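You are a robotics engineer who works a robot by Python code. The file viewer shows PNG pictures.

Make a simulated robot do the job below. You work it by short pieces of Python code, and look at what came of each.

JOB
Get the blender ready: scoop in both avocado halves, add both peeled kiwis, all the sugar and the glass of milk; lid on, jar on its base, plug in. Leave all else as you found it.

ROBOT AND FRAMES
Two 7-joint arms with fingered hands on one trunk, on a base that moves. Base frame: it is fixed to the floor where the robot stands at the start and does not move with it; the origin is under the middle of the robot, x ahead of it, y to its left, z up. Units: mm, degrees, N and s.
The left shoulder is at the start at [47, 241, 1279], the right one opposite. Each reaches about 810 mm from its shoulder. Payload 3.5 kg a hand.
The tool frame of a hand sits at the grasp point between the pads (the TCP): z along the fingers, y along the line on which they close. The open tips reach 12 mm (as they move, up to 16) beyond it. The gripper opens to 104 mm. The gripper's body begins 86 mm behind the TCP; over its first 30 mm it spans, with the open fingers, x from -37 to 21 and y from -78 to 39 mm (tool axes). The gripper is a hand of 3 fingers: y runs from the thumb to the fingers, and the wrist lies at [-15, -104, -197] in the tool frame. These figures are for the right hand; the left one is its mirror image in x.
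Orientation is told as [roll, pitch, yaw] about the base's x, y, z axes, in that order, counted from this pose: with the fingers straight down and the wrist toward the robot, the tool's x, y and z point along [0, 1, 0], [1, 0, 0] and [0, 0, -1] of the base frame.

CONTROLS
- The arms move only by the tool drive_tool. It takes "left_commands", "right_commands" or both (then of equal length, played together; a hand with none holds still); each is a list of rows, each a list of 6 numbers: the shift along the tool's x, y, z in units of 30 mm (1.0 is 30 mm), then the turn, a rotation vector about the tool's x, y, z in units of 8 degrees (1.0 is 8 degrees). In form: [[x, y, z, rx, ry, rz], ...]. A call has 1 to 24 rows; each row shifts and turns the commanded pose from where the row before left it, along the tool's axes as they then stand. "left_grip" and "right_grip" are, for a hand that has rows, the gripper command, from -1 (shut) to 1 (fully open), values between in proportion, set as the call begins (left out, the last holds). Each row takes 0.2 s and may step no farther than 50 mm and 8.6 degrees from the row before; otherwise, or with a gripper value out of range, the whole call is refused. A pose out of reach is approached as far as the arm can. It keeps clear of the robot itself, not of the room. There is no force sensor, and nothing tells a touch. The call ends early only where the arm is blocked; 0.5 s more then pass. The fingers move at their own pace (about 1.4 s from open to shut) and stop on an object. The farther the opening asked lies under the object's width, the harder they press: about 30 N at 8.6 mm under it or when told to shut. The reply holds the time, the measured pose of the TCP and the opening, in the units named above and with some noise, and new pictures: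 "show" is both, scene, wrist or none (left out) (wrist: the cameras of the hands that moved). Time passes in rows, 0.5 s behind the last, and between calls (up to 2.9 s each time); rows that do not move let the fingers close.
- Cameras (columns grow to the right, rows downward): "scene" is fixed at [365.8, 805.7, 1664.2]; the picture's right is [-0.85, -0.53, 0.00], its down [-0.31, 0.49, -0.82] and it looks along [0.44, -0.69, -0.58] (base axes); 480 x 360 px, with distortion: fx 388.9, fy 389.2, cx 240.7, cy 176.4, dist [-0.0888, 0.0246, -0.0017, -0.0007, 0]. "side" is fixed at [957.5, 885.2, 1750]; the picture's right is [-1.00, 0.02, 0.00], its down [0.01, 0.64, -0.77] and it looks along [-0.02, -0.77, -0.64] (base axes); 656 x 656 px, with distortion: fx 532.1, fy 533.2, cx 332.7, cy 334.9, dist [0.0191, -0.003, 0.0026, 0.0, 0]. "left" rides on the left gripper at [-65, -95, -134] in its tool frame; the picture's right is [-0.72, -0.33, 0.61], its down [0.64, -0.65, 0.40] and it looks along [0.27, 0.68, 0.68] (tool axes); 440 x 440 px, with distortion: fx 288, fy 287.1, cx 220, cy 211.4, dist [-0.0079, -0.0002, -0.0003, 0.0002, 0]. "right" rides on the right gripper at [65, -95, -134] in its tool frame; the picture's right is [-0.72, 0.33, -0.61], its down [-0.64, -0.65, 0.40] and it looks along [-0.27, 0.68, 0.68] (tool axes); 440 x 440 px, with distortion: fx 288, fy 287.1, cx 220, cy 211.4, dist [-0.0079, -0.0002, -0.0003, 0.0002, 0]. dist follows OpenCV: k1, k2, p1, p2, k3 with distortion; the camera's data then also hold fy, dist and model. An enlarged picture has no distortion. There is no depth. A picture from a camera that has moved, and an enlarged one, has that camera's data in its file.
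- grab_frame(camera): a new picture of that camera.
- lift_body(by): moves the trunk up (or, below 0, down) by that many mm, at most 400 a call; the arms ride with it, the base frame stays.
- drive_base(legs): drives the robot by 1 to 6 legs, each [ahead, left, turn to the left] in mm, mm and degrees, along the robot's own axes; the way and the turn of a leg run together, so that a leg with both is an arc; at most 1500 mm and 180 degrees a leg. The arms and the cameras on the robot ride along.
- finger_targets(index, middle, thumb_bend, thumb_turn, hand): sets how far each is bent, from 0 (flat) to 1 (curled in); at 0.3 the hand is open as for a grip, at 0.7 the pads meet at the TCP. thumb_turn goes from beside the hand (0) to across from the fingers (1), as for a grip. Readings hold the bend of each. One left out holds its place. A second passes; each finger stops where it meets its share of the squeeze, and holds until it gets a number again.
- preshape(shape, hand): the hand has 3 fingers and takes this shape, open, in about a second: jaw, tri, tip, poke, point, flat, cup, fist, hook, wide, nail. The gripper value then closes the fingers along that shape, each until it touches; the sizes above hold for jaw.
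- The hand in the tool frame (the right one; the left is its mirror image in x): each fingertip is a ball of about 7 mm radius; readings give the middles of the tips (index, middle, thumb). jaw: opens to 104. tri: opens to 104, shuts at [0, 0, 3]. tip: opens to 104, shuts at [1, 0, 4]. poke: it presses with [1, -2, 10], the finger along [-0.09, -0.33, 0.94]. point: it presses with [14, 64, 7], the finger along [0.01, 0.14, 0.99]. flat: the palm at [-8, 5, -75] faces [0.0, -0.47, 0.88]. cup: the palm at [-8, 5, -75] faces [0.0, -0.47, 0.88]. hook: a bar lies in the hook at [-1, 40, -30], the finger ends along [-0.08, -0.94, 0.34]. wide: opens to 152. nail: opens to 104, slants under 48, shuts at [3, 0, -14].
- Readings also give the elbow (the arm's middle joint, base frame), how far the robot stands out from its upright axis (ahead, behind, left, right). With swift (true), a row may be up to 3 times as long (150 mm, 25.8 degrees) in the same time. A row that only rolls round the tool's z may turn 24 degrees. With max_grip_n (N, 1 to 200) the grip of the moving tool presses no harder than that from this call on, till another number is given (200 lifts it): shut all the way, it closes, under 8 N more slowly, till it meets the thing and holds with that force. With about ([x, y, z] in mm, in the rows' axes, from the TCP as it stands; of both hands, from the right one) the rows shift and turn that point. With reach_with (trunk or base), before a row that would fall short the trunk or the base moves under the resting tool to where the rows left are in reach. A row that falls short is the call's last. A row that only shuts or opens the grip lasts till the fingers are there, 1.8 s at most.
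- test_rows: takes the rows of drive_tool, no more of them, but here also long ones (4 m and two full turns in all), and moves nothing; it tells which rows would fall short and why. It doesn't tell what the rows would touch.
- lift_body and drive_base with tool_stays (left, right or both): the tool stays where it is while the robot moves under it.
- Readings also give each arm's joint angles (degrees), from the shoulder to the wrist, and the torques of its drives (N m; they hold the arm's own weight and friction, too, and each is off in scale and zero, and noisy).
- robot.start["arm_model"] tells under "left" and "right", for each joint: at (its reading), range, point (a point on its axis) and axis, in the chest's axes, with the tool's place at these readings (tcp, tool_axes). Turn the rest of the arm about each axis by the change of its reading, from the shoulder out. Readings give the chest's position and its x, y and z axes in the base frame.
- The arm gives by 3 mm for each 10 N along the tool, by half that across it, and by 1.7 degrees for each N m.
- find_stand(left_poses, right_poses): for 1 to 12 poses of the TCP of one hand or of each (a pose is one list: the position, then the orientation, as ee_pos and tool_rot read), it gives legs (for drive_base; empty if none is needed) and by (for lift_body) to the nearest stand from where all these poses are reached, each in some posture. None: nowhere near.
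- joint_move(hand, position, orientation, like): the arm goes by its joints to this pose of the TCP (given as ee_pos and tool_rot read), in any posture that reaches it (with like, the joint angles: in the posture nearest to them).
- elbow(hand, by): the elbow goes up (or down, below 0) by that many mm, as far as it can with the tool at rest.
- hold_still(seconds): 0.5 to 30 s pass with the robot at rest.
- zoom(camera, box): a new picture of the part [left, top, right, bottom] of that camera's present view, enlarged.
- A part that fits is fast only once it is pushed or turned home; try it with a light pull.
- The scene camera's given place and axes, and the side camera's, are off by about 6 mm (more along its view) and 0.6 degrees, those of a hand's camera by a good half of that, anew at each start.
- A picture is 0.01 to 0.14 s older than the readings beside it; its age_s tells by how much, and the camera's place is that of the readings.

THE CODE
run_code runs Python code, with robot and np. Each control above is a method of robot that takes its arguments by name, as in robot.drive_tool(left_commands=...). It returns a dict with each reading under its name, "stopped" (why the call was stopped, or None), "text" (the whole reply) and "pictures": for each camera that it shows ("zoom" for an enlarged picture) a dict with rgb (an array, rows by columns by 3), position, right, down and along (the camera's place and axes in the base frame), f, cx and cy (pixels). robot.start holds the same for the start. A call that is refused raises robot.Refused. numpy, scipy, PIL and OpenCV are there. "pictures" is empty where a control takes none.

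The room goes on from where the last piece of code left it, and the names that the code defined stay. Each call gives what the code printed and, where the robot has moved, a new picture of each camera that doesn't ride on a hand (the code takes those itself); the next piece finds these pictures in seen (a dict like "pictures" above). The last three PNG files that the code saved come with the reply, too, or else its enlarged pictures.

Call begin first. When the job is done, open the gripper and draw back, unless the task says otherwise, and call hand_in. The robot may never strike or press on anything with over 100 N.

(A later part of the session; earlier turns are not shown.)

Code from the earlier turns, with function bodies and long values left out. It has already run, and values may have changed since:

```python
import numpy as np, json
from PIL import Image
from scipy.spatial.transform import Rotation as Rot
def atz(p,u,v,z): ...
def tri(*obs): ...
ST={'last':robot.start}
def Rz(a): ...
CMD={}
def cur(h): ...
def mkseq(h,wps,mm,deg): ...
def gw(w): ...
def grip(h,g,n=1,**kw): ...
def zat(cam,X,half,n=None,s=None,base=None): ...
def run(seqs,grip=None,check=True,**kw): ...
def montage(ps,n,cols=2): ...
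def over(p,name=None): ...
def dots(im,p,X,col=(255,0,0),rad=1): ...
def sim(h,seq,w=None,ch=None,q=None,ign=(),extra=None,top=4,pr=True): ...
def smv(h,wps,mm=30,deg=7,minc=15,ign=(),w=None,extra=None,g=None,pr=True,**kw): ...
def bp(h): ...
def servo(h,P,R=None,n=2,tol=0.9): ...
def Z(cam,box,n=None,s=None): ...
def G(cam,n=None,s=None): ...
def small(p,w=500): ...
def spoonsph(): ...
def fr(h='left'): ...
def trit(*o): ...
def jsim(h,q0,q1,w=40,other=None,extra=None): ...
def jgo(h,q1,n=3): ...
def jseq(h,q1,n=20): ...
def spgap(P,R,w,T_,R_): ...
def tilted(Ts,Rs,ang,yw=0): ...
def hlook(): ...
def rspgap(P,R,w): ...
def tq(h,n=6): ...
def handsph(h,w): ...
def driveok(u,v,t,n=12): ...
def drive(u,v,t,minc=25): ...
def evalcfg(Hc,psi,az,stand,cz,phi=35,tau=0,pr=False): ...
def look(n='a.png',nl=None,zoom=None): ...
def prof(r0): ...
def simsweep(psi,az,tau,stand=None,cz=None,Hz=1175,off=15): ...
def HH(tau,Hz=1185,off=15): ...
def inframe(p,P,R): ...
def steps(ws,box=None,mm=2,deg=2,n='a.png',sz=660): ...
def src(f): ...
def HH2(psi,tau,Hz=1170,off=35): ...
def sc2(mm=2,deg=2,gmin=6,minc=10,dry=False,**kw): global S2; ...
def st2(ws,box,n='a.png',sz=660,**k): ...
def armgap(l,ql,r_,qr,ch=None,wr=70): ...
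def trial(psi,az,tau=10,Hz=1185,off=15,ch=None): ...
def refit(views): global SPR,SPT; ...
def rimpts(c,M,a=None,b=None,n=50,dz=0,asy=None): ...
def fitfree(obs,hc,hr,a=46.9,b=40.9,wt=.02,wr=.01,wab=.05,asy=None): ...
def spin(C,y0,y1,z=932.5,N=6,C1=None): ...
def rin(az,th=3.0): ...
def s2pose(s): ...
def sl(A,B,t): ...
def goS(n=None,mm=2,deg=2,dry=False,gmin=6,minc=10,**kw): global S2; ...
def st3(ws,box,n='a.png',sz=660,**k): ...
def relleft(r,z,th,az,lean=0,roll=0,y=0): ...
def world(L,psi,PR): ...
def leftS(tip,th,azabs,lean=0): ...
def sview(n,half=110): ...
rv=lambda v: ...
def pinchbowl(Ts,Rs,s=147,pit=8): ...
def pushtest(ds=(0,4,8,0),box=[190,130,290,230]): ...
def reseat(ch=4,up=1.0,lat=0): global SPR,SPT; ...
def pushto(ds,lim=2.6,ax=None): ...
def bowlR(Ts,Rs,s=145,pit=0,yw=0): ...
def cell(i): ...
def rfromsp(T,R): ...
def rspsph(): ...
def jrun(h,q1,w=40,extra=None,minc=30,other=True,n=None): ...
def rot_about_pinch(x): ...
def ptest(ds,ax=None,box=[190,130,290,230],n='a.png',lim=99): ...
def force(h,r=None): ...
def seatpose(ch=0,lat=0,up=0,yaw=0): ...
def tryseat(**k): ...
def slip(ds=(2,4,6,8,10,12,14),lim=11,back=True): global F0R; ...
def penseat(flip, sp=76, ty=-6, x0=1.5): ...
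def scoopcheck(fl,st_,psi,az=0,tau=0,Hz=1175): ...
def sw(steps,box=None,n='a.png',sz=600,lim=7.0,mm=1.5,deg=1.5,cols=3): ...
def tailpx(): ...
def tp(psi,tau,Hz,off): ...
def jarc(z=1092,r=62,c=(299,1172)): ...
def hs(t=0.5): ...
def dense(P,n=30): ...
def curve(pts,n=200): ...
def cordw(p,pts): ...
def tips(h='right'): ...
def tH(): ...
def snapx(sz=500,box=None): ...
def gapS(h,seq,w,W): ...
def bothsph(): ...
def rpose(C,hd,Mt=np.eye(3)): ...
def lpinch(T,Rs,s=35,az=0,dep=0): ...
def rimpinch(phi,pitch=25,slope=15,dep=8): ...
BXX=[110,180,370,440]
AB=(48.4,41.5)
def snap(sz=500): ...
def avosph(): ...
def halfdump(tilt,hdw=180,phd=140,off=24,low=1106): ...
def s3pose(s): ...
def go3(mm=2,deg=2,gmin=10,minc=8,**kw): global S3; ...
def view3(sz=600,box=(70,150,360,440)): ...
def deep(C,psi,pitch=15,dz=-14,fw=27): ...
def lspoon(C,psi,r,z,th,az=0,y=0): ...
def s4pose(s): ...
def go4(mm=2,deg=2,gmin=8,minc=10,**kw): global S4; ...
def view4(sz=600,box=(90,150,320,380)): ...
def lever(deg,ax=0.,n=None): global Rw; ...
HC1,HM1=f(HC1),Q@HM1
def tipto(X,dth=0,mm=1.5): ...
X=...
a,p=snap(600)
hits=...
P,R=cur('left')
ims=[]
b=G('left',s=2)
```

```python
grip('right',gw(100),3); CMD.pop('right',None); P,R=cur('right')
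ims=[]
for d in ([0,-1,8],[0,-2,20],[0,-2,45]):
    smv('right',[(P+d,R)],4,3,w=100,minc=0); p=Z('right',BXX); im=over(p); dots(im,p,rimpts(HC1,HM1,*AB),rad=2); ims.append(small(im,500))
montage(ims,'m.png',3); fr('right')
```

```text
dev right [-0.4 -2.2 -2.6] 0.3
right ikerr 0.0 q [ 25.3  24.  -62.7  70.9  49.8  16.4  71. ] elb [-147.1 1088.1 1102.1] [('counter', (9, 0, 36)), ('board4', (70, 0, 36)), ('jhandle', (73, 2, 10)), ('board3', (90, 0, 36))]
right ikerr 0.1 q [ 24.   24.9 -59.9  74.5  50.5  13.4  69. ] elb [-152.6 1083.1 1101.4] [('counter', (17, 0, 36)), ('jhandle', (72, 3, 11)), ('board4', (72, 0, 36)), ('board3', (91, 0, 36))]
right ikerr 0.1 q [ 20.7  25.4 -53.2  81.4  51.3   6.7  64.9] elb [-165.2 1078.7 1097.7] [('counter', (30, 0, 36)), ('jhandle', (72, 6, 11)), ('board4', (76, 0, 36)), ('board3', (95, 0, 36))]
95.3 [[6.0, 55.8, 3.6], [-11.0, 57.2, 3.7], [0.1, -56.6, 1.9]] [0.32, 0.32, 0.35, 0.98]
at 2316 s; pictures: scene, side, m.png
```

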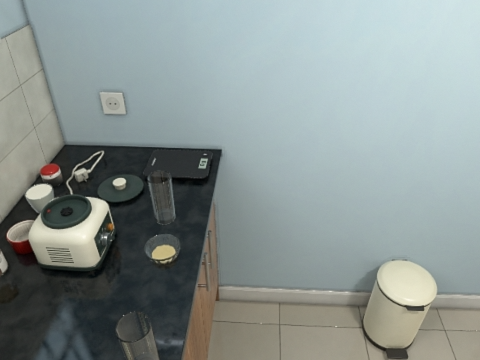

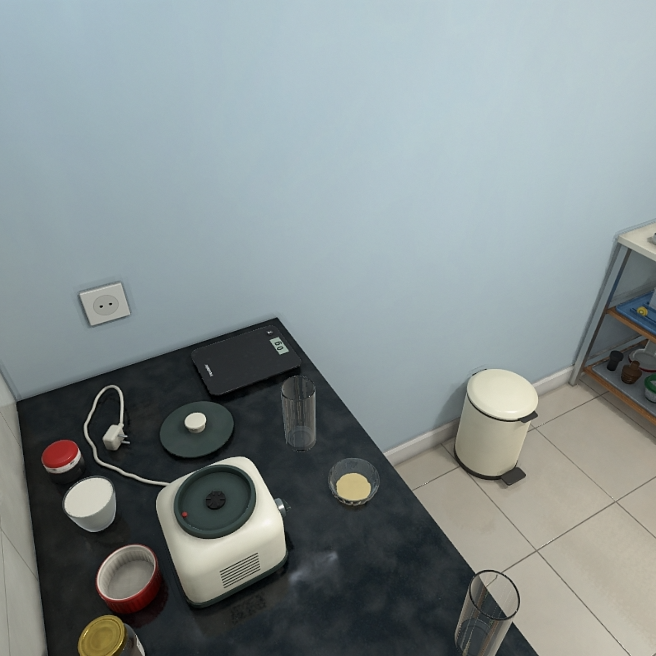

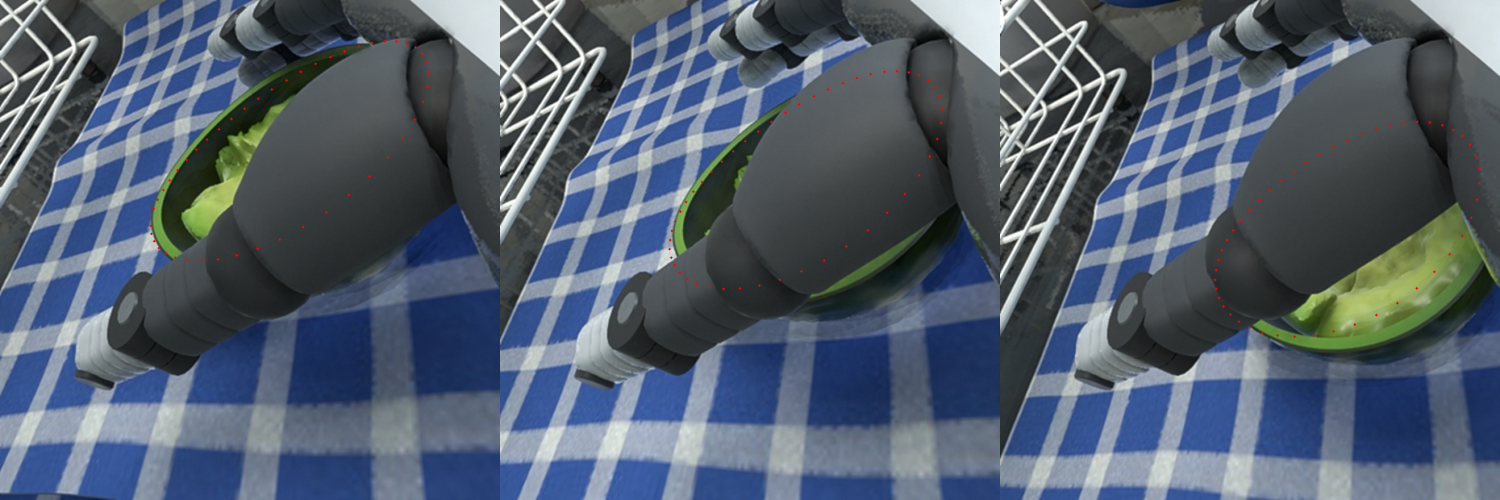

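```python
P,R=cur('right'); smv('right',[(P+[0,5,25],R)],8,3,w=100,minc=10); grip('right',gw(20),5)
A1=Z('right',[160,200,400,440],'a.png'); 
P,R=cur('right'); print(P,R.round(2))
smv('right',[(P+[30,10,10],Rz(-15)@R)],8,3,w=20,minc=10); A2=G('right','b.png',s=2)
```

```text
right ikerr 0.2 q [ 16.9  23.4 -45.2  87.3  50.1  -1.1  61.5] elb [-179.7 1086.1 1089.3] [('counter', (58, 0, 36)), ('jhandle', (73, 0, 10)), ('board4', (91, 0, 36)), ('board3', (109, 0, 36))]
[ 181.7 1420.4 1003.9] [[ 0.1  1.   0.2]
 [ 0.2 -0.2  1. ]
 [ 1.  -0.  -0.2]]
right ikerr 0.0 q [  4.2  -2.6 -19.   88.2  29.2 -11.5  53.2] elb [-234.1 1210.4 1060. ] [('jhandle', (75, 2, 10)), ('counter', (78, 0, 36)), ('board4', (110, 0, 36)), ('jar', (116, 0, 10))]
at 2321 s; pictures: scene, side, a.png, b.png
```

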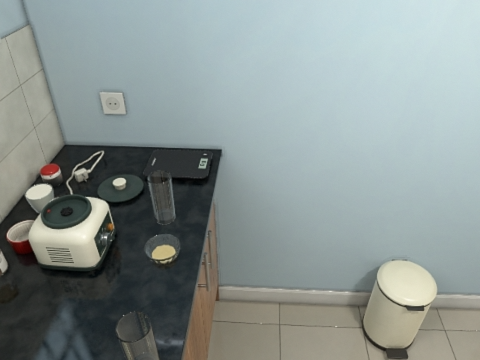

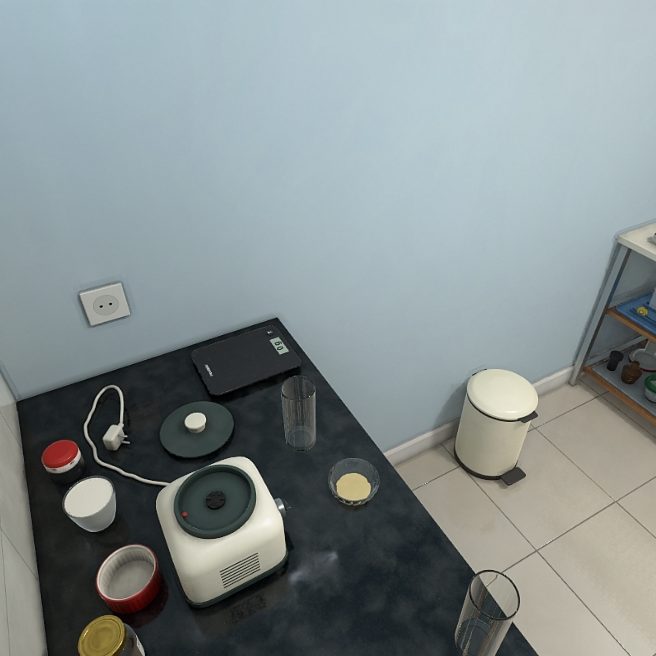

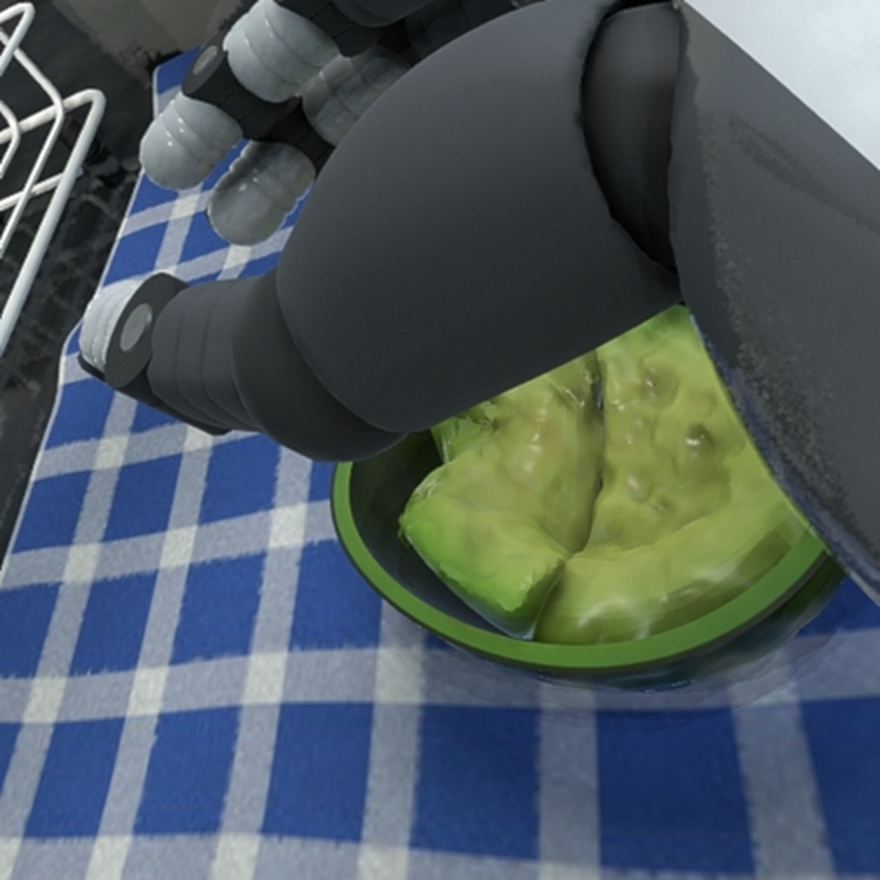

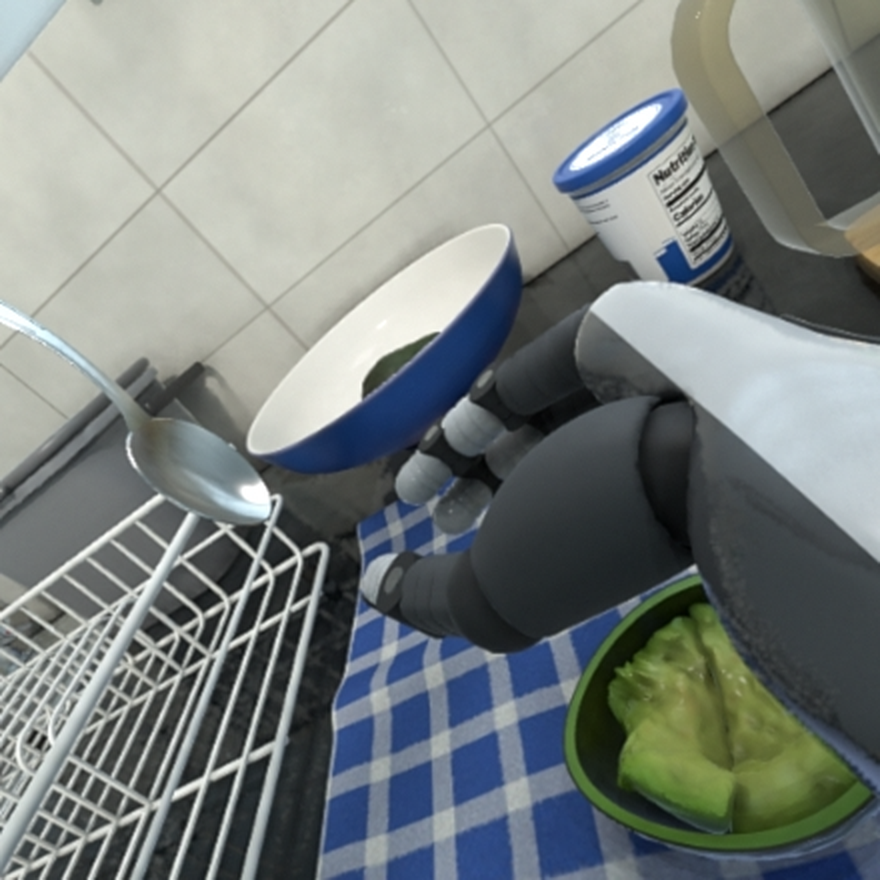

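```python
P1=np.array([(336,465),(332,505),(345,550),(385,595),(440,635),(510,664),(580,672),(660,660),(740,625),(800,580),(828,552)],float)
P2=np.array([(697,576),(660,592),(620,623),(590,665),(568,712),(565,755),(582,795),(620,825),(670,845),(730,852),(790,845),(840,822),(870,800)],float)
Hc,Mh,ab=fitfree([(A1,P1),(A2,P2)],HC1,HM1,48.4,41.5,wt=.01,wr=.01,wab=3)
for phi in (-110,-100,-90,-80,-70):
    ph,Rh=rimpinch(phi); Pp,Rp=Hc+Mh@ph,Mh@Rh
    print(phi,Pp.round(),Rp[:,2].round(2)); sim('right',mkseq('right',[(Pp+[0,0,35],Rp),(Pp,Rp)],8,3),w=20)
```

```text
c [ 179.7 1387.   936.8] head 88.5 n [ 0.1 -0.   1. ] ab 48.4 41.5 dx [-1.8 -2.  -3.8 -5.8 -5.6  6.4] rms 0.61
-110 [ 215. 1368.  927.] [ 0.1  0.9 -0.4]
right ikerr 0.2 q [ 18.   14.1 -24.5  75.1  56.4 -34.5  46.7] elb [-166.  1125.8 1082.5] [('counter', (2, 15, 16)), ('jhandle', (17, 10, 10)), ('board4', (32, 15, 33)), ('board9', (39, 15, 10))]
-100 [ 217. 1375.  927.] [-0.1  0.9 -0.4]
right ikerr 0.2 q [ 26.9  18.1 -34.5  65.4  79.1 -35.2  30.1] elb [-128.1 1109.6 1104.5] [('counter', (2, 16, 16)), ('jhandle', (10, 11, 10)), ('board4', (35, 16, 34)), ('board9', (42, 16, 33))]
-90 [ 217. 1383.  927.] [-0.2  0.9 -0.4]
right ikerr 0.3 q [ 34.7  17.2 -40.5  53.9  96.  -40.9  13.5] elb [ -95.5 1116.6 1123.8] [('counter', (1, 18, 16)), ('jhandle', (8, 18, 33)), ('jar', (32, 18, 38)), ('board4', (33, 18, 36))]
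-80 [ 217. 1391.  927.] [-0.3  0.9 -0.4]
right ikerr 0.3 q [ 42.4  13.1 -44.8  38.8 107.3 -49.2  -1.1] elb [ -63.5 1139.2 1145.2] [('counter', (2, 20, 16)), ('jar', (5, 20, 38)), ('jhandle', (8, 15, 34)), ('board4', (31, 20, 36))]
-70 [ 215. 1399.  928.] [-0.4  0.8 -0.4]
right ikerr 5.5 q [ 54.7   1.4 -45.9   6.2 115.6 -62.2 -21.6] elb [ -20.4 1201.4 1191.7] [('jar', (-19, 18, 38)), ('counter', (2, 23, 16)), ('jhandle', (3, 23, 36)), ('board4', (32, 23, 36))]
at 2321 s; pictures: none, as the robot has not moved
```

```python
ph,Rh=rimpinch(-120); Pp,Rp=Hc+Mh@ph,Mh@Rh
smv('right',[(Pp+[0,0,60],Rp)],8,3,w=20,minc=10)
A3=Z('right',[140,180,400,440],'a.png'); im=over(A3); dots(im,A3,rimpts(Hc,Mh,48.4,41.5),rad=2); Image.fromarray(im).save('a.png')
```

```text
right ikerr 0.0 q [  9.    2.4  -9.6  95.3  28.5 -48.8  61.9] elb [-207.8 1179.4 1063.7] [('jhandle', (30, 9, 0)), ('jar', (56, 9, 10)), ('counter', (62, 9, 16)), ('board4', (73, 9, 10))]
at 2324 s; pictures: scene, side, a.png
```

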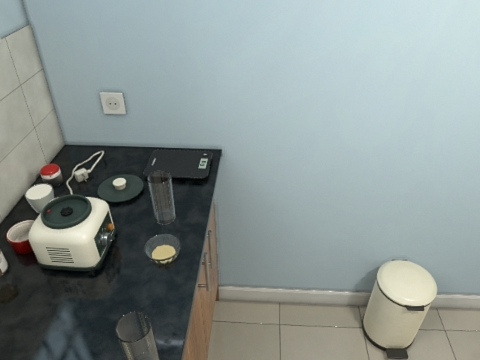

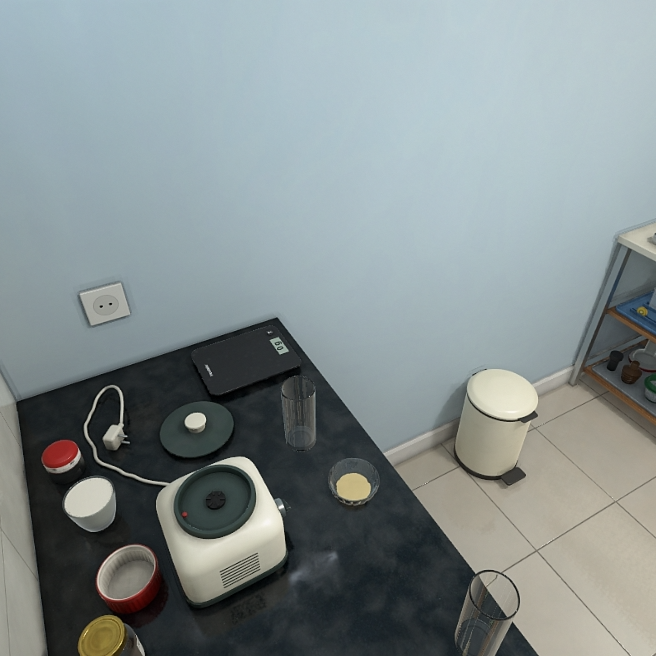

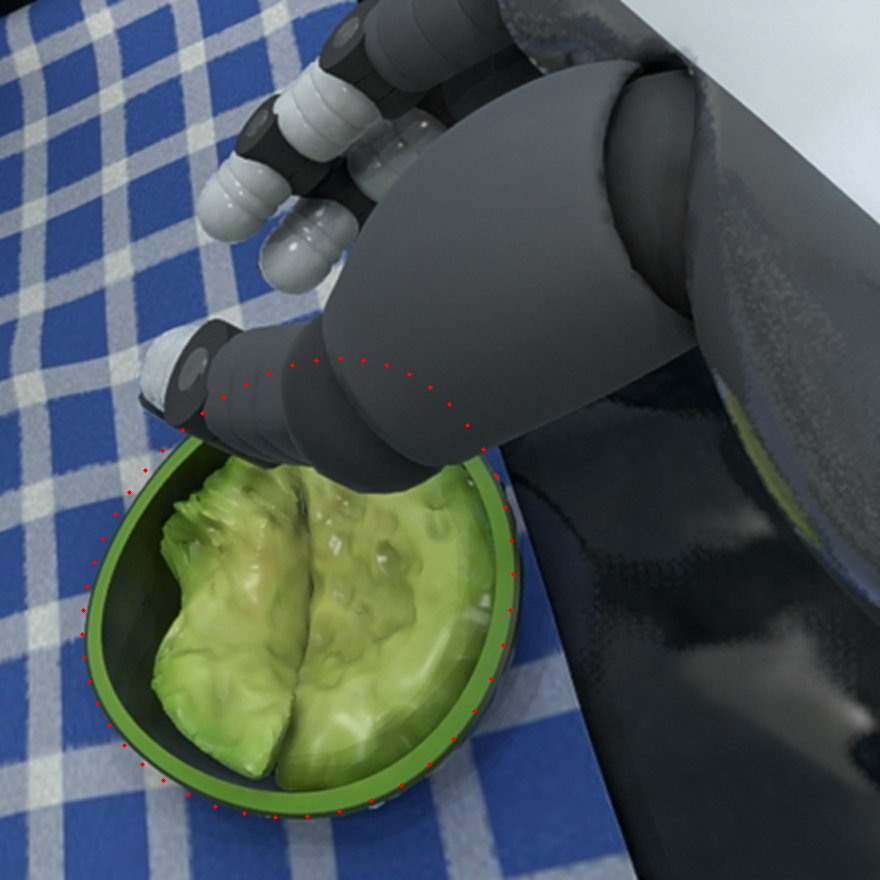

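```python
P3=np.array([(188,437),(150,478),(115,530),(92,590),(85,640),(95,695),(130,748),(180,787),(240,812),(310,818),(380,800),(440,762),(490,700),(515,630),(520,560),(508,500),(487,455)],float)
Hc,Mh,ab=fitfree([(A1,P1),(A2,P2),(A3,P3)],Hc,Mh,48.4,41.5,wt=.01,wr=.01,wab=1); print(Mh[:,2].tolist())
for nm,p,pts in (('A3',A3,[(155,680),(180,600),(162,535),(200,490),(232,457),(265,777),(490,600),(440,730),(470,475)]),('A2',A2,[(620,775),(610,690),(640,650),(690,617),(705,603)])):
    print(nm,[(Mh.T@(atz(p,u,v,927)-Hc)).round().tolist() for u,v in pts])
for phi in (-95,-80,-65):
  for pitch in (25,40,55):
    ph,Rh=rimpinch(phi,pitch=pitch); Pp,Rp=Hc+Mh@ph,Mh@Rh
    print(phi,pitch,end=' '); sim('right',mkseq('right',[(Pp+[0,0,35],Rp),(Pp,Rp)],8,3),w=20)
```

```text
c [ 177.  1385.7  940.1] head 87.0 n [0. 0. 1.] ab 48.9 39.0 dx [-1.4  2.9  3.  -3.3  2.9 -1.7] rms 0.56
[0.027159032818842133, 0.03771479760212816, 0.9989194066480916]
A3 [[39.0, 9.0, -12.0], [31.0, -5.0, -12.0], [35.0, -19.0, -11.0], [23.0, -26.0, -11.0], [14.0, -31.0, -12.0], [16.0, 30.0, -13.0], [-36.0, 11.0, -15.0], [-21.0, 30.0, -15.0], [-39.0, -11.0, -14.0]]
A2 [[38.0, 4.0, -12.0], [33.0, -23.0, -11.0], [19.0, -32.0, -12.0], [-1.0, -35.0, -12.0], [-8.0, -38.0, -12.0]]
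-95 25 right ikerr 0.2 q [ 26.3  17.3 -31.8  67.4  75.  -38.1  27.6] elb [-130.  1112.7 1102.5] [('counter', (9, 12, 19)), ('jhandle', (12, 12, 10)), ('board4', (45, 12, 34)), ('board9', (50, 12, 33))]
-95 40 right ikerr 0.1 q [ 30.   16.9 -34.5  72.7  53.8 -48.   41.1] elb [-113.8 1115.6 1111.3] [('counter', (11, 15, 19)), ('jhandle', (13, 7, 10)), ('jar', (52, 15, 38)), ('board9', (69, 15, 10))]
-95 55 right ikerr 0.1 q [ 34.9  14.6 -38.3  74.3  39.9 -59.4  46.5] elb [ -92.5 1129.3 1122.4] [('counter', (12, 19, 19)), ('jhandle', (15, 8, 10)), ('jar', (55, 3, 10)), ('board4', (76, 0, 10))]
-80 25 right ikerr 0.3 q [ 34.9  12.5 -30.8  51.3  86.1 -50.4   7.7] elb [ -90.1 1136.8 1122.5] [('counter', (9, 16, 16)), ('jhandle', (11, 9, 33)), ('jar', (18, 11, 38)), ('board4', (43, 16, 36))]
-80 40 right ikerr 0.2 q [ 37.6  14.1 -36.7  59.8  68.4 -52.8  21. ] elb [ -81.1 1131.1 1131. ] [('counter', (10, 19, 19)), ('jhandle', (14, 7, 10)), ('jar', (18, 16, 38)), ('board4', (75, 0, 10))]
-80 55 right ikerr 0.3 q [ 41.1  13.1 -41.8  64.4  52.7 -59.1  29.5] elb [ -67.8 1138.6 1141.1] [('counter', (12, 22, 19)), ('jhandle', (16, 8, 10)), ('jar', (37, 22, 38)), ('board4', (76, 0, 10))]
-65 25 right ikerr 0.1 q [ 47.8   4.7 -29.9  24.5  91.9 -61.8 -12.3] elb [ -38.9 1177.6 1166.4] [('jar', (-17, 15, 38)), ('jhandle', (3, 15, 36)), ('counter', (8, 20, 16)), ('board4', (45, 20, 36))]
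-65 40 right ikerr 0.3 q [ 45.3   8.8 -37.6  43.7  77.1 -59.4   2.9] elb [ -49.6 1159.4 1155.7] [('jar', (-7, 20, 38)), ('jhandle', (3, 17, 36)), ('counter', (10, 22, 19)), ('board4', (75, 0, 10))]
-65 55 right ikerr 0.3 q [ 46.7   9.5 -43.9  53.3  62.4 -61.1  13.1] elb [ -46.4 1157.9 1159.5] [('jhandle', (10, 26, 38)), ('counter', (11, 26, 19)), ('jar', (24, 26, 38)), ('board4', (76, 0, 10))]
at 2324 s; pictures: none, as the robot has not moved
```

```python
Hc=np.array([178,1386,938.5]); Mh=Rz(85)
ph,Rh=rimpinch(-80,pitch=33); Pp,Rp=Hc+Mh@ph,Mh@Rh
smv('right',[(Pp+[-5,10,45],Rp),(Pp+[0,0,30],Rp)],8,3,w=20,minc=8); servo('right',Pp+[0,0,30],n=1)
OFR=cur('right')[0]-bp('right')[0]; print(OFR)
def sn2(sz=650):
    pr=Z('right',[110,180,370,440]); im=over(pr); dots(im,pr,rimpts(Hc,Mh,48.4,41.5),rad=2); return small(im,sz),pr
i0,A4=sn2()
smv('right',[(Pp+OFR+[0,0,14],Rp)],4,3,w=20,minc=3); i1,A5=sn2(); montage([i0,i1],'a.png'); fr('right')
```

```text
right ikerr 0.1 q [ 34.2  16.8 -34.   65.3  75.6 -49.9  21.7] elb [ -95.9 1116.  1123.5] [('jhandle', (15, 15, 33)), ('jar', (23, 15, 38)), ('counter', (39, 15, 19)), ('board4', (75, 0, 10))]
  dev right [0.6 3.4 1.5] 0.3
at [ 215.9 1386.8  963. ] err [-0.  -1.2  0.7]
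[-0.1 -1.4 -1.8]
right ikerr 0.1 q [ 34.2  15.5 -33.8  60.8  77.6 -48.7  17. ] elb [ -95.2 1122.5 1122.5] [('jhandle', (13, 1, 33)), ('counter', (22, 4, 19)), ('jar', (23, 0, 38)), ('board4', (67, 4, 36))]
19.5 [[6.1, 17.0, 3.3], [-10.6, 17.4, 3.7], [-0.2, -17.9, 2.9]] [0.63, 0.63, 0.63, 1.0]
at 2329 s; pictures: scene, side, a.png
```

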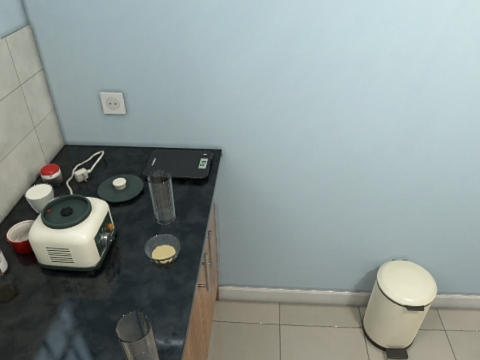

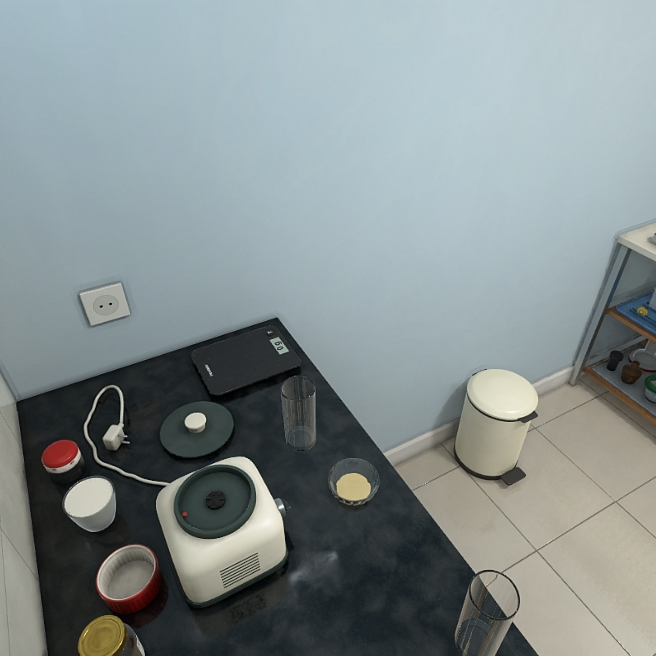

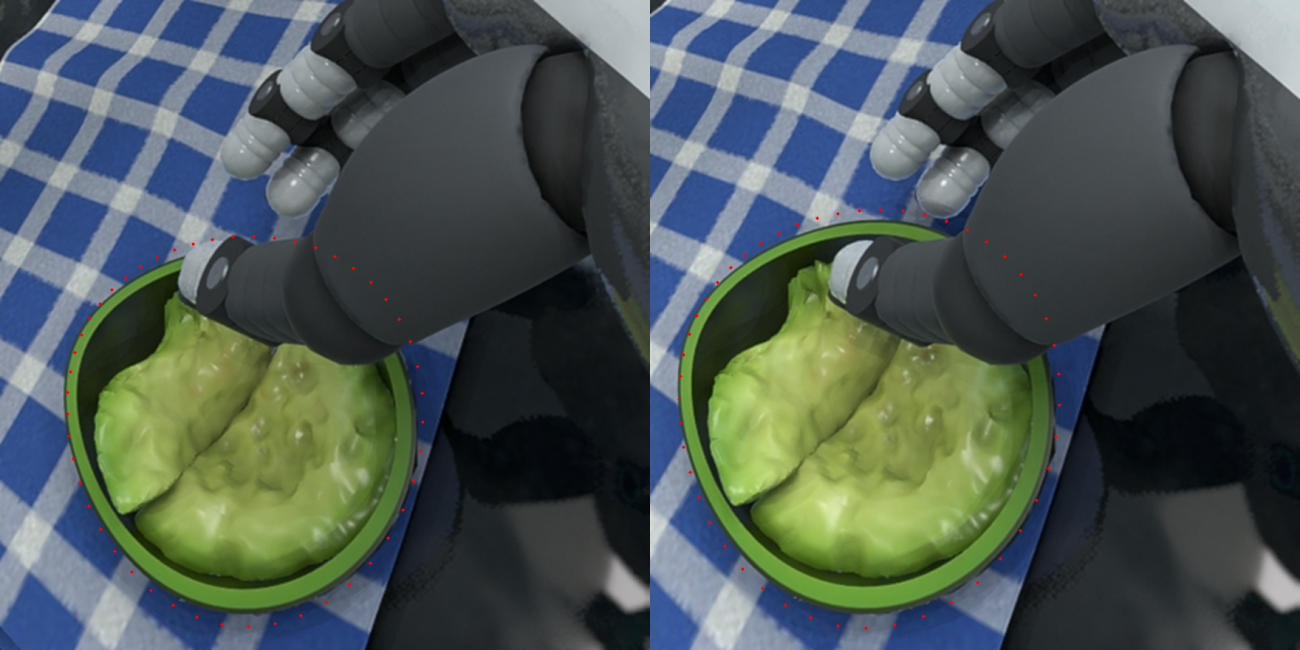

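```python
k=880/650
P5=np.array([(295,228),(230,219),(165,232),(100,262),(55,310),(30,380),(38,460),(72,530),(120,582),(170,606),(225,613),(290,596),(345,555),(385,495),(402,430),(399,375)],float)*k
P4=np.array([(178,258),(130,280),(90,320),(66,380),(72,450),(100,520),(145,573),(200,603),(260,612),(320,592),(375,545),(408,485),(416,420),(403,360)],float)*k
c,M,ab=fitfree([(A1,P1),(A2,P2),(A3,P3),(A4,P4),(A5,P5)],Hc,Mh,48.4,40,wt=.01,wr=.01,wab=.05); print(M[:,2].tolist())
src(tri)
X=tri([(A2,610,688),(A3,162,535),(A5,140*k,290*k)]); print(X)
X=tri([(A3,265,777),(A5,92*k,503*k),(A2,728,832),(A1,530,636)]); print(X)
```

```text
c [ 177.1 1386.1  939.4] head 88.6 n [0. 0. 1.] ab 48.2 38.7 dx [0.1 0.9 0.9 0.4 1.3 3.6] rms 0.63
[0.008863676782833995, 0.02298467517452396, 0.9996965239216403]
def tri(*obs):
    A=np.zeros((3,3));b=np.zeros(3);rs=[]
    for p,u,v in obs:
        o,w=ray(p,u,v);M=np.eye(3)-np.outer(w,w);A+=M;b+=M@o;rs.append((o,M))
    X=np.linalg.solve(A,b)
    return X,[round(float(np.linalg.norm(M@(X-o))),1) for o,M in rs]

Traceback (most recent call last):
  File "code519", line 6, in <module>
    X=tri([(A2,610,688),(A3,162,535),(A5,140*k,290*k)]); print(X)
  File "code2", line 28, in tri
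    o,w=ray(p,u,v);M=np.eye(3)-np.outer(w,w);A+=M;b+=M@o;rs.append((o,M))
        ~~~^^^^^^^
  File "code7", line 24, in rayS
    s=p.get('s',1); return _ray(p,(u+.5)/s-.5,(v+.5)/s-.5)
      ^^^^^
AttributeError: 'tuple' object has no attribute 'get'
at 2329 s; pictures: none, as the robot has not moved
```

```python
Hc,Mh=c,Rz(87)
for o in ([(A2,610,688),(A3,162,535),(A5,140*k,290*k)],[(A3,265,777),(A5,92*k,503*k),(A2,728,832),(A1,530,636)],[(A2,645,648),(A3,232,457),(A5,172*k,262*k)]):
    X,e=tri(*o); print((Mh.T@(X-Hc)).round(1),e)
print([ (Mh.T@(t-Hc)).round(1) for t in tips('right')])
ph,Rh=rimpinch(-80,pitch=33); print(ph, [(ph+Rh@np.array(t)).round(1) for t in ST['last']['right_fingertips']])
```

```text
[ 27.3 -14.4  -1.4] [1.4, 1.1, 1.8]
[11.1 31.3 -3.8] [0.1, 0.6, 0.5, 0.8]
[ 11.4 -22.2   3.5] [2.7, 6.7, 5.4]
[array([ 12.5, -54.2,   5.2]), array([  3.4, -52.8,  -8.7]), array([  1.8, -20.7,   9.4])]
[  5.2 -37.6  -6.1] [array([ 15.2, -53. ,  -7.3]), array([  5.9, -51.8, -21.2]), array([  3.3, -19.8,  -3.2])]
at 2329 s; pictures: none, as the robot has not moved
```

```python
P,R=cur('right'); smv('right',[(P+[0,15,30],R),(P+[18,30,45],R)],6,3,w=20,minc=8); A6=Z('right',[140,240,340,440]); 
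smv('right',[(P+[5,60,50],R)],6,3,w=20,minc=8); A7=Z('right',[180,240,380,440]); montage([over(A6),over(A7)],'a.png'); print(over(A6).shape)
```

```text
right ikerr 0.1 q [ 38.8  13.7 -35.7  63.7  72.5 -50.5  26.8] elb [ -75.7 1133.  1135.6] [('jhandle', (16, 0, 33)), ('jar', (19, 10, 38)), ('counter', (27, 0, 19)), ('board4', (73, 0, 36))]
right ikerr 0.1 q [ 37.5  12.1 -37.6  68.   67.4 -49.3  33.3] elb [ -80.4 1142.  1129.6] [('jhandle', (20, 0, 36)), ('jar', (23, 0, 38)), ('counter', (67, 0, 19)), ('bigbowl', (108, 0, 13))]
(880, 880, 3)
at 2334 s; pictures: scene, side, a.png
```

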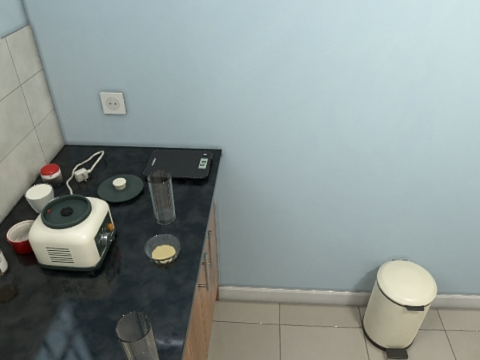

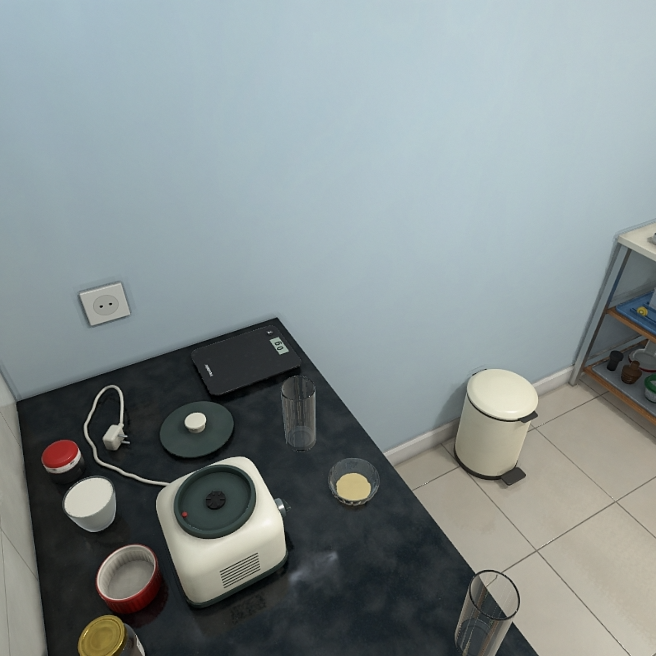

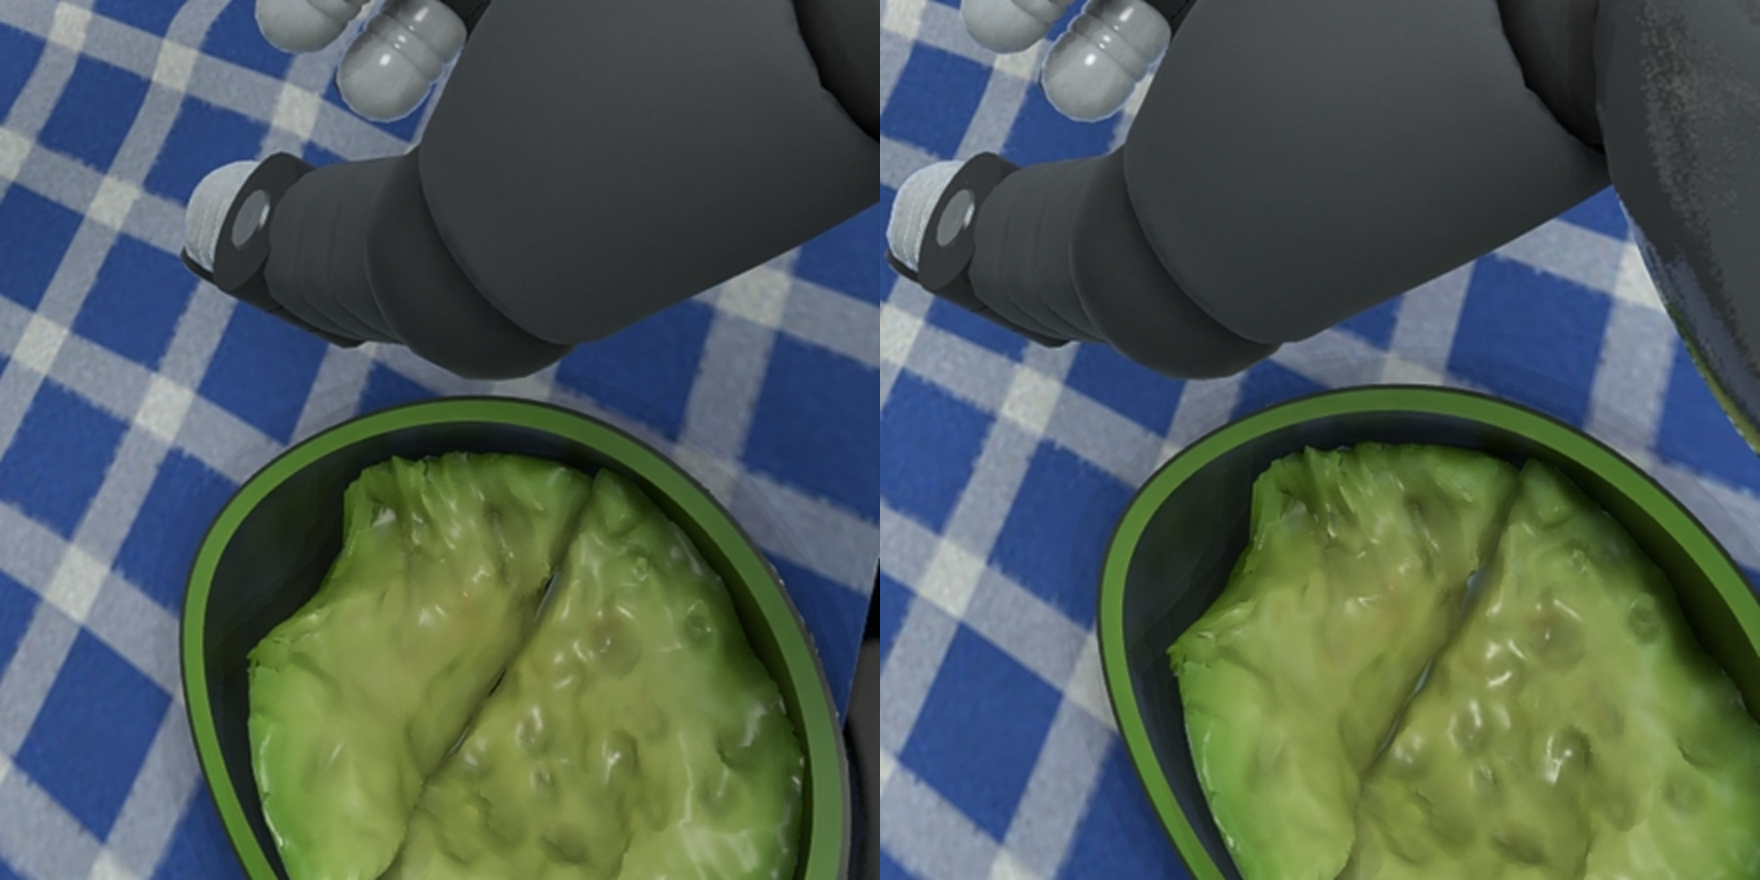

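```python
for o in ([(A6,595,475),(A7,1519-880,468),(A2,692,615)],[(A6,395,457),(A7,1310-880,447),(A2,650,640)],[(A6,348,490),(A7,1258-880,485),(A2,615,668)],[(A6,250,662),(A7,1168-880,655),(A2,626,737)],[(A6,548,585),(A7,1473-880,582),(A1,600,400)],[(A6,697,627),(A7,1643-880,620),(A1,652,380)]):
    X,e=tri(*o); print((Mh.T@(X-Hc)).round(1),e, '| two:',(Mh.T@(tri(*o[:2])[0]-Hc)).round(1))
```

```text
[ -3.3 -32.4  -8.8] [0.3, 0.5, 0.3] | two: [ -2.4 -32.9 -13.1]
[ 17.6 -21.    7. ] [3.3, 5.0, 8.3] | two: [ 25.6 -22.5  -4.8]
[ 25.1 -14.2   8. ] [0.9, 2.7, 2.8] | two: [ 32.6 -15.   -9.5]
[26.6 10.4 13.8] [0.7, 3.3, 3.1] | two: [36.5 12.4 -9. ]
[  0.  -15.9 -16.6] [0.4, 0.4, 0.4] | two: [  0.2 -16.  -18.4]
[-18.5 -18.6 -14.3] [4.1, 4.3, 8.4] | two: [-22.6 -20.1 -12.7]
at 2334 s; pictures: none, as the robot has not moved
```

```python
AB=(48.4,39.5)
ph,Rh=rimpinch(-97,pitch=28,dep=7); ph=ph+[0,2,0]; Pp,Rp=Hc+Mh@ph,Mh@Rh
smv('right',[(Pp+[0,5,45],Rp),(Pp+[0,0,25],Rp)],8,3,w=20,minc=8,g=gw(18)); servo('right',Pp+[0,0,25],n=1)
OFR=cur('right')[0]-bp('right')[0]
smv('right',[(Pp+OFR+[0,0,12],Rp),(Pp+OFR,Rp)],4,3,w=18,minc=3); print(bp('right')[0]-Pp)
BXX=[110,180,370,440]; HT,HRt=Rp.T@(Hc-Pp),Rp.T@Mh
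ims=[snap(550)[0]]
grip('right',-1,5,max_grip_n=16); hs(0.5); fr('right'); ims.append(snap(550)[0]); montage(ims,'a.png')
```

```text
right ikerr 0.2 q [ 24.7  19.3 -31.2  75.8  67.5 -39.   36.7] elb [-138.1 1102.1 1101.8] [('jhandle', (13, 11, 10)), ('counter', (36, 11, 19)), ('jar', (46, 0, 38)), ('board4', (67, 11, 34))]
  dev right [0.5 2.  2.5] 0.7
at [ 214.  1376.   960.3] err [0.6 0.2 1.3]
right ikerr 0.1 q [ 25.   18.1 -32.3  69.5  73.1 -36.   29. ] elb [-136.2 1108.7 1100.9] [('counter', (10, 6, 19)), ('jhandle', (12, 0, 10)), ('board4', (44, 6, 34)), ('board9', (50, 6, 33))]
  dev right [0.8 1.5 2.6] 0.7
[-0.2  0.6  0.9]
  dev right [0.6 1.  2.9] 0.7
0.0 [[1.3, 3.0, 4.8], [-10.5, 3.9, 2.9], [-2.6, -6.7, 4.1]] [0.68, 0.71, 0.7, 1.0]
at 2341 s; pictures: scene, side, a.png
```

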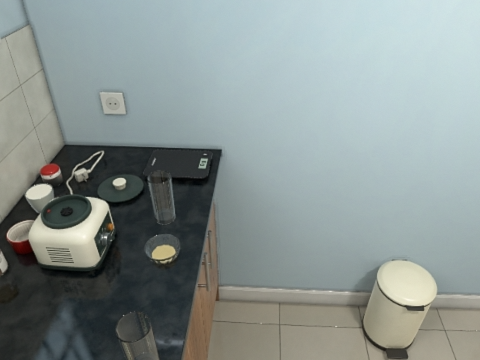

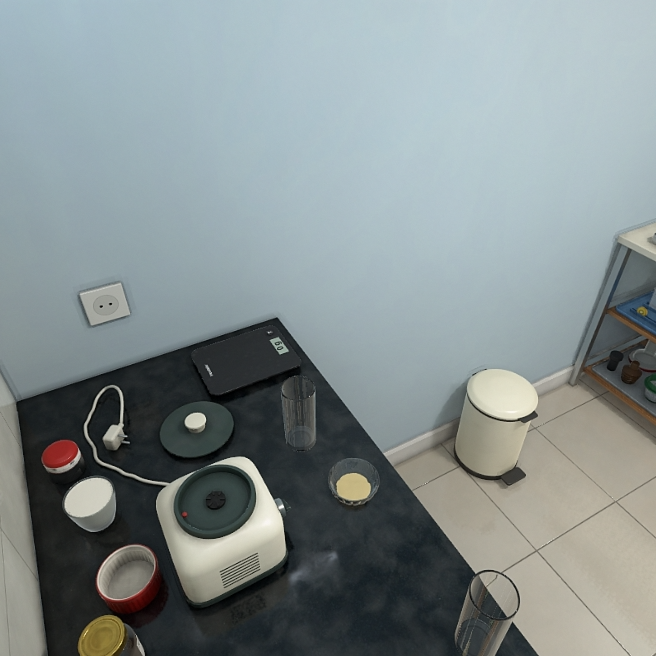

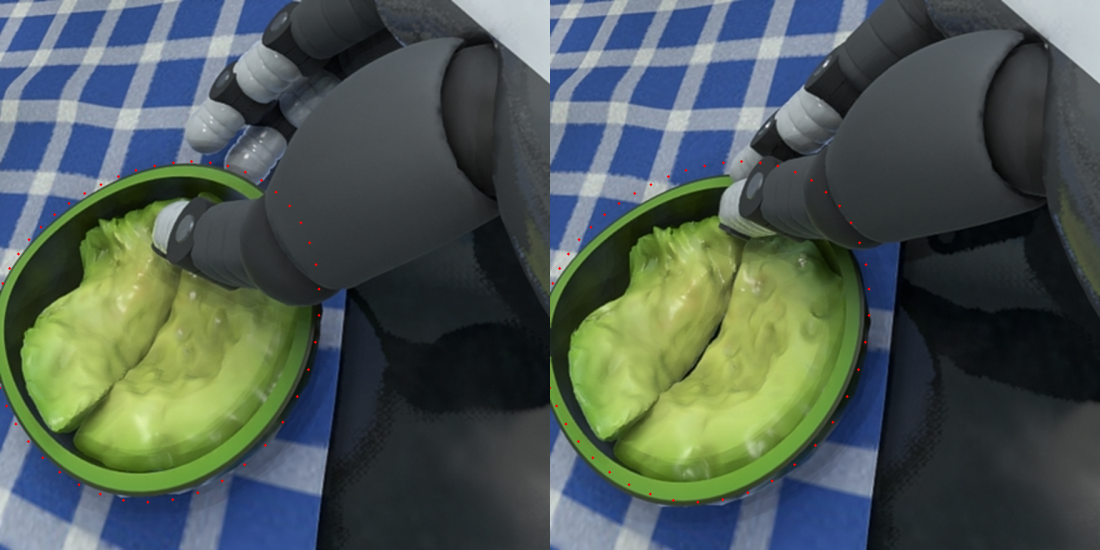

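```python
a=Z('right',[170,230,270,330]); P,R=cur('right'); run({'right':mkseq('right',[(P+[0,0,6],R)],2,3)}); hs(1); fr('right'); b=Z('right',[170,230,270,330]); montage([small(over(a),550),small(over(b),550),snap(550)[0]],'a.png',3)
```

```text
0.0 [[1.3, 3.0, 4.8], [-10.5, 3.9, 2.9], [-2.5, -7.7, 4.1]] [0.69, 0.71, 0.7, 1.0]
at 2343 s; pictures: scene, side, a.png
```

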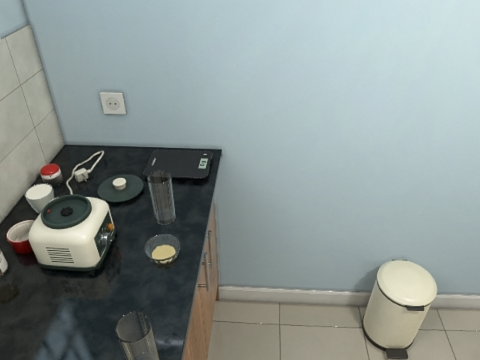

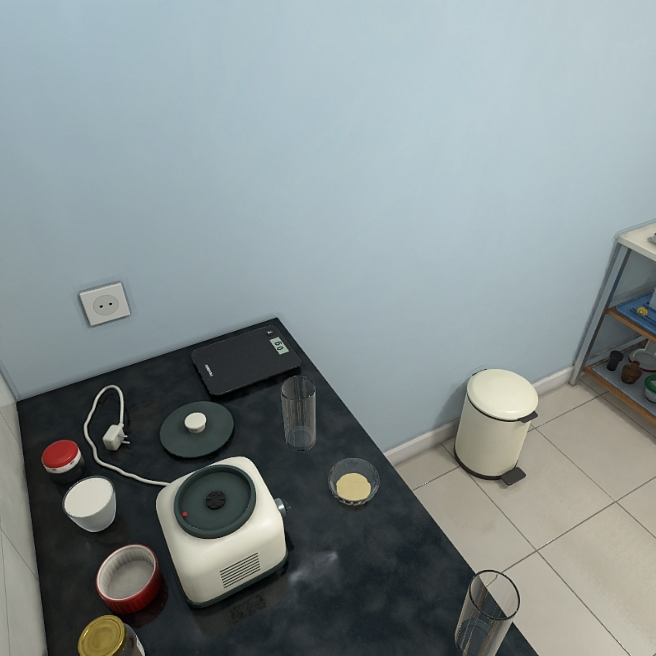

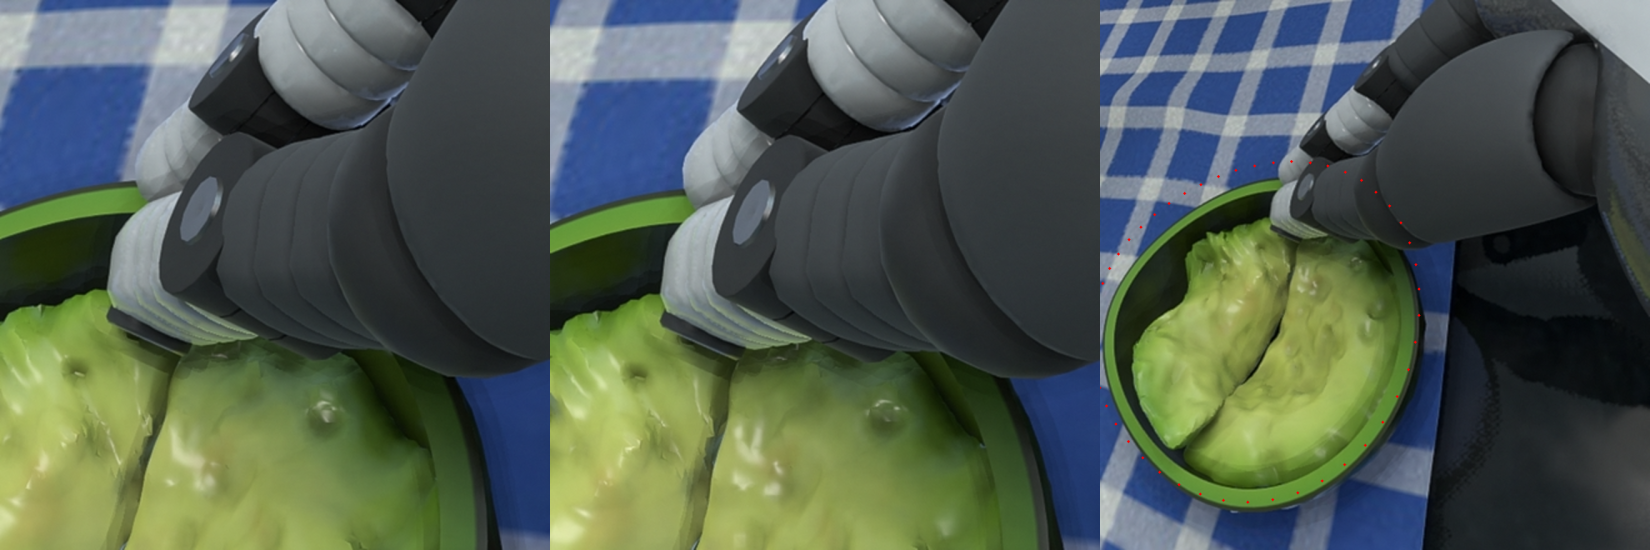

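```python
P,R=cur('right'); ax=Mh[:,0]
Q=lambda a: Rot.from_rotvec(ax*np.radians(a)).as_matrix()
print(Q(-20)@(-Mh[:,1]))
Ppin,Rpin=P.copy(),R.copy(); ims=[]
for a,d in ((-10,[-7,0,8]),(-20,[-15,0,16]),(-28,[-22,0,22])):
    smv('right',[(P+d,Q(a)@R)],2,2,w=0,minc=5,pr=False); hs(0.5); fr('right'); ims.append(snap(550)[0])
montage(ims,'a.png',3)
```

```text
[ 0.9 -0.   0.3]
0.0 [[2.4, 2.0, 3.8], [-10.5, 3.9, 2.9], [-2.1, -7.5, 3.8]] [0.7, 0.71, 0.7, 1.0]
0.0 [[2.4, 2.0, 3.8], [-10.5, 3.9, 2.9], [-2.1, -7.5, 3.8]] [0.7, 0.71, 0.7, 1.0]
  dev right [1.8 1.7 2.2] 0.4
0.0 [[2.4, 2.0, 3.8], [-10.5, 3.9, 2.9], [-2.1, -7.5, 3.8]] [0.7, 0.71, 0.7, 1.0]
at 2349 s; pictures: scene, side, a.png
```

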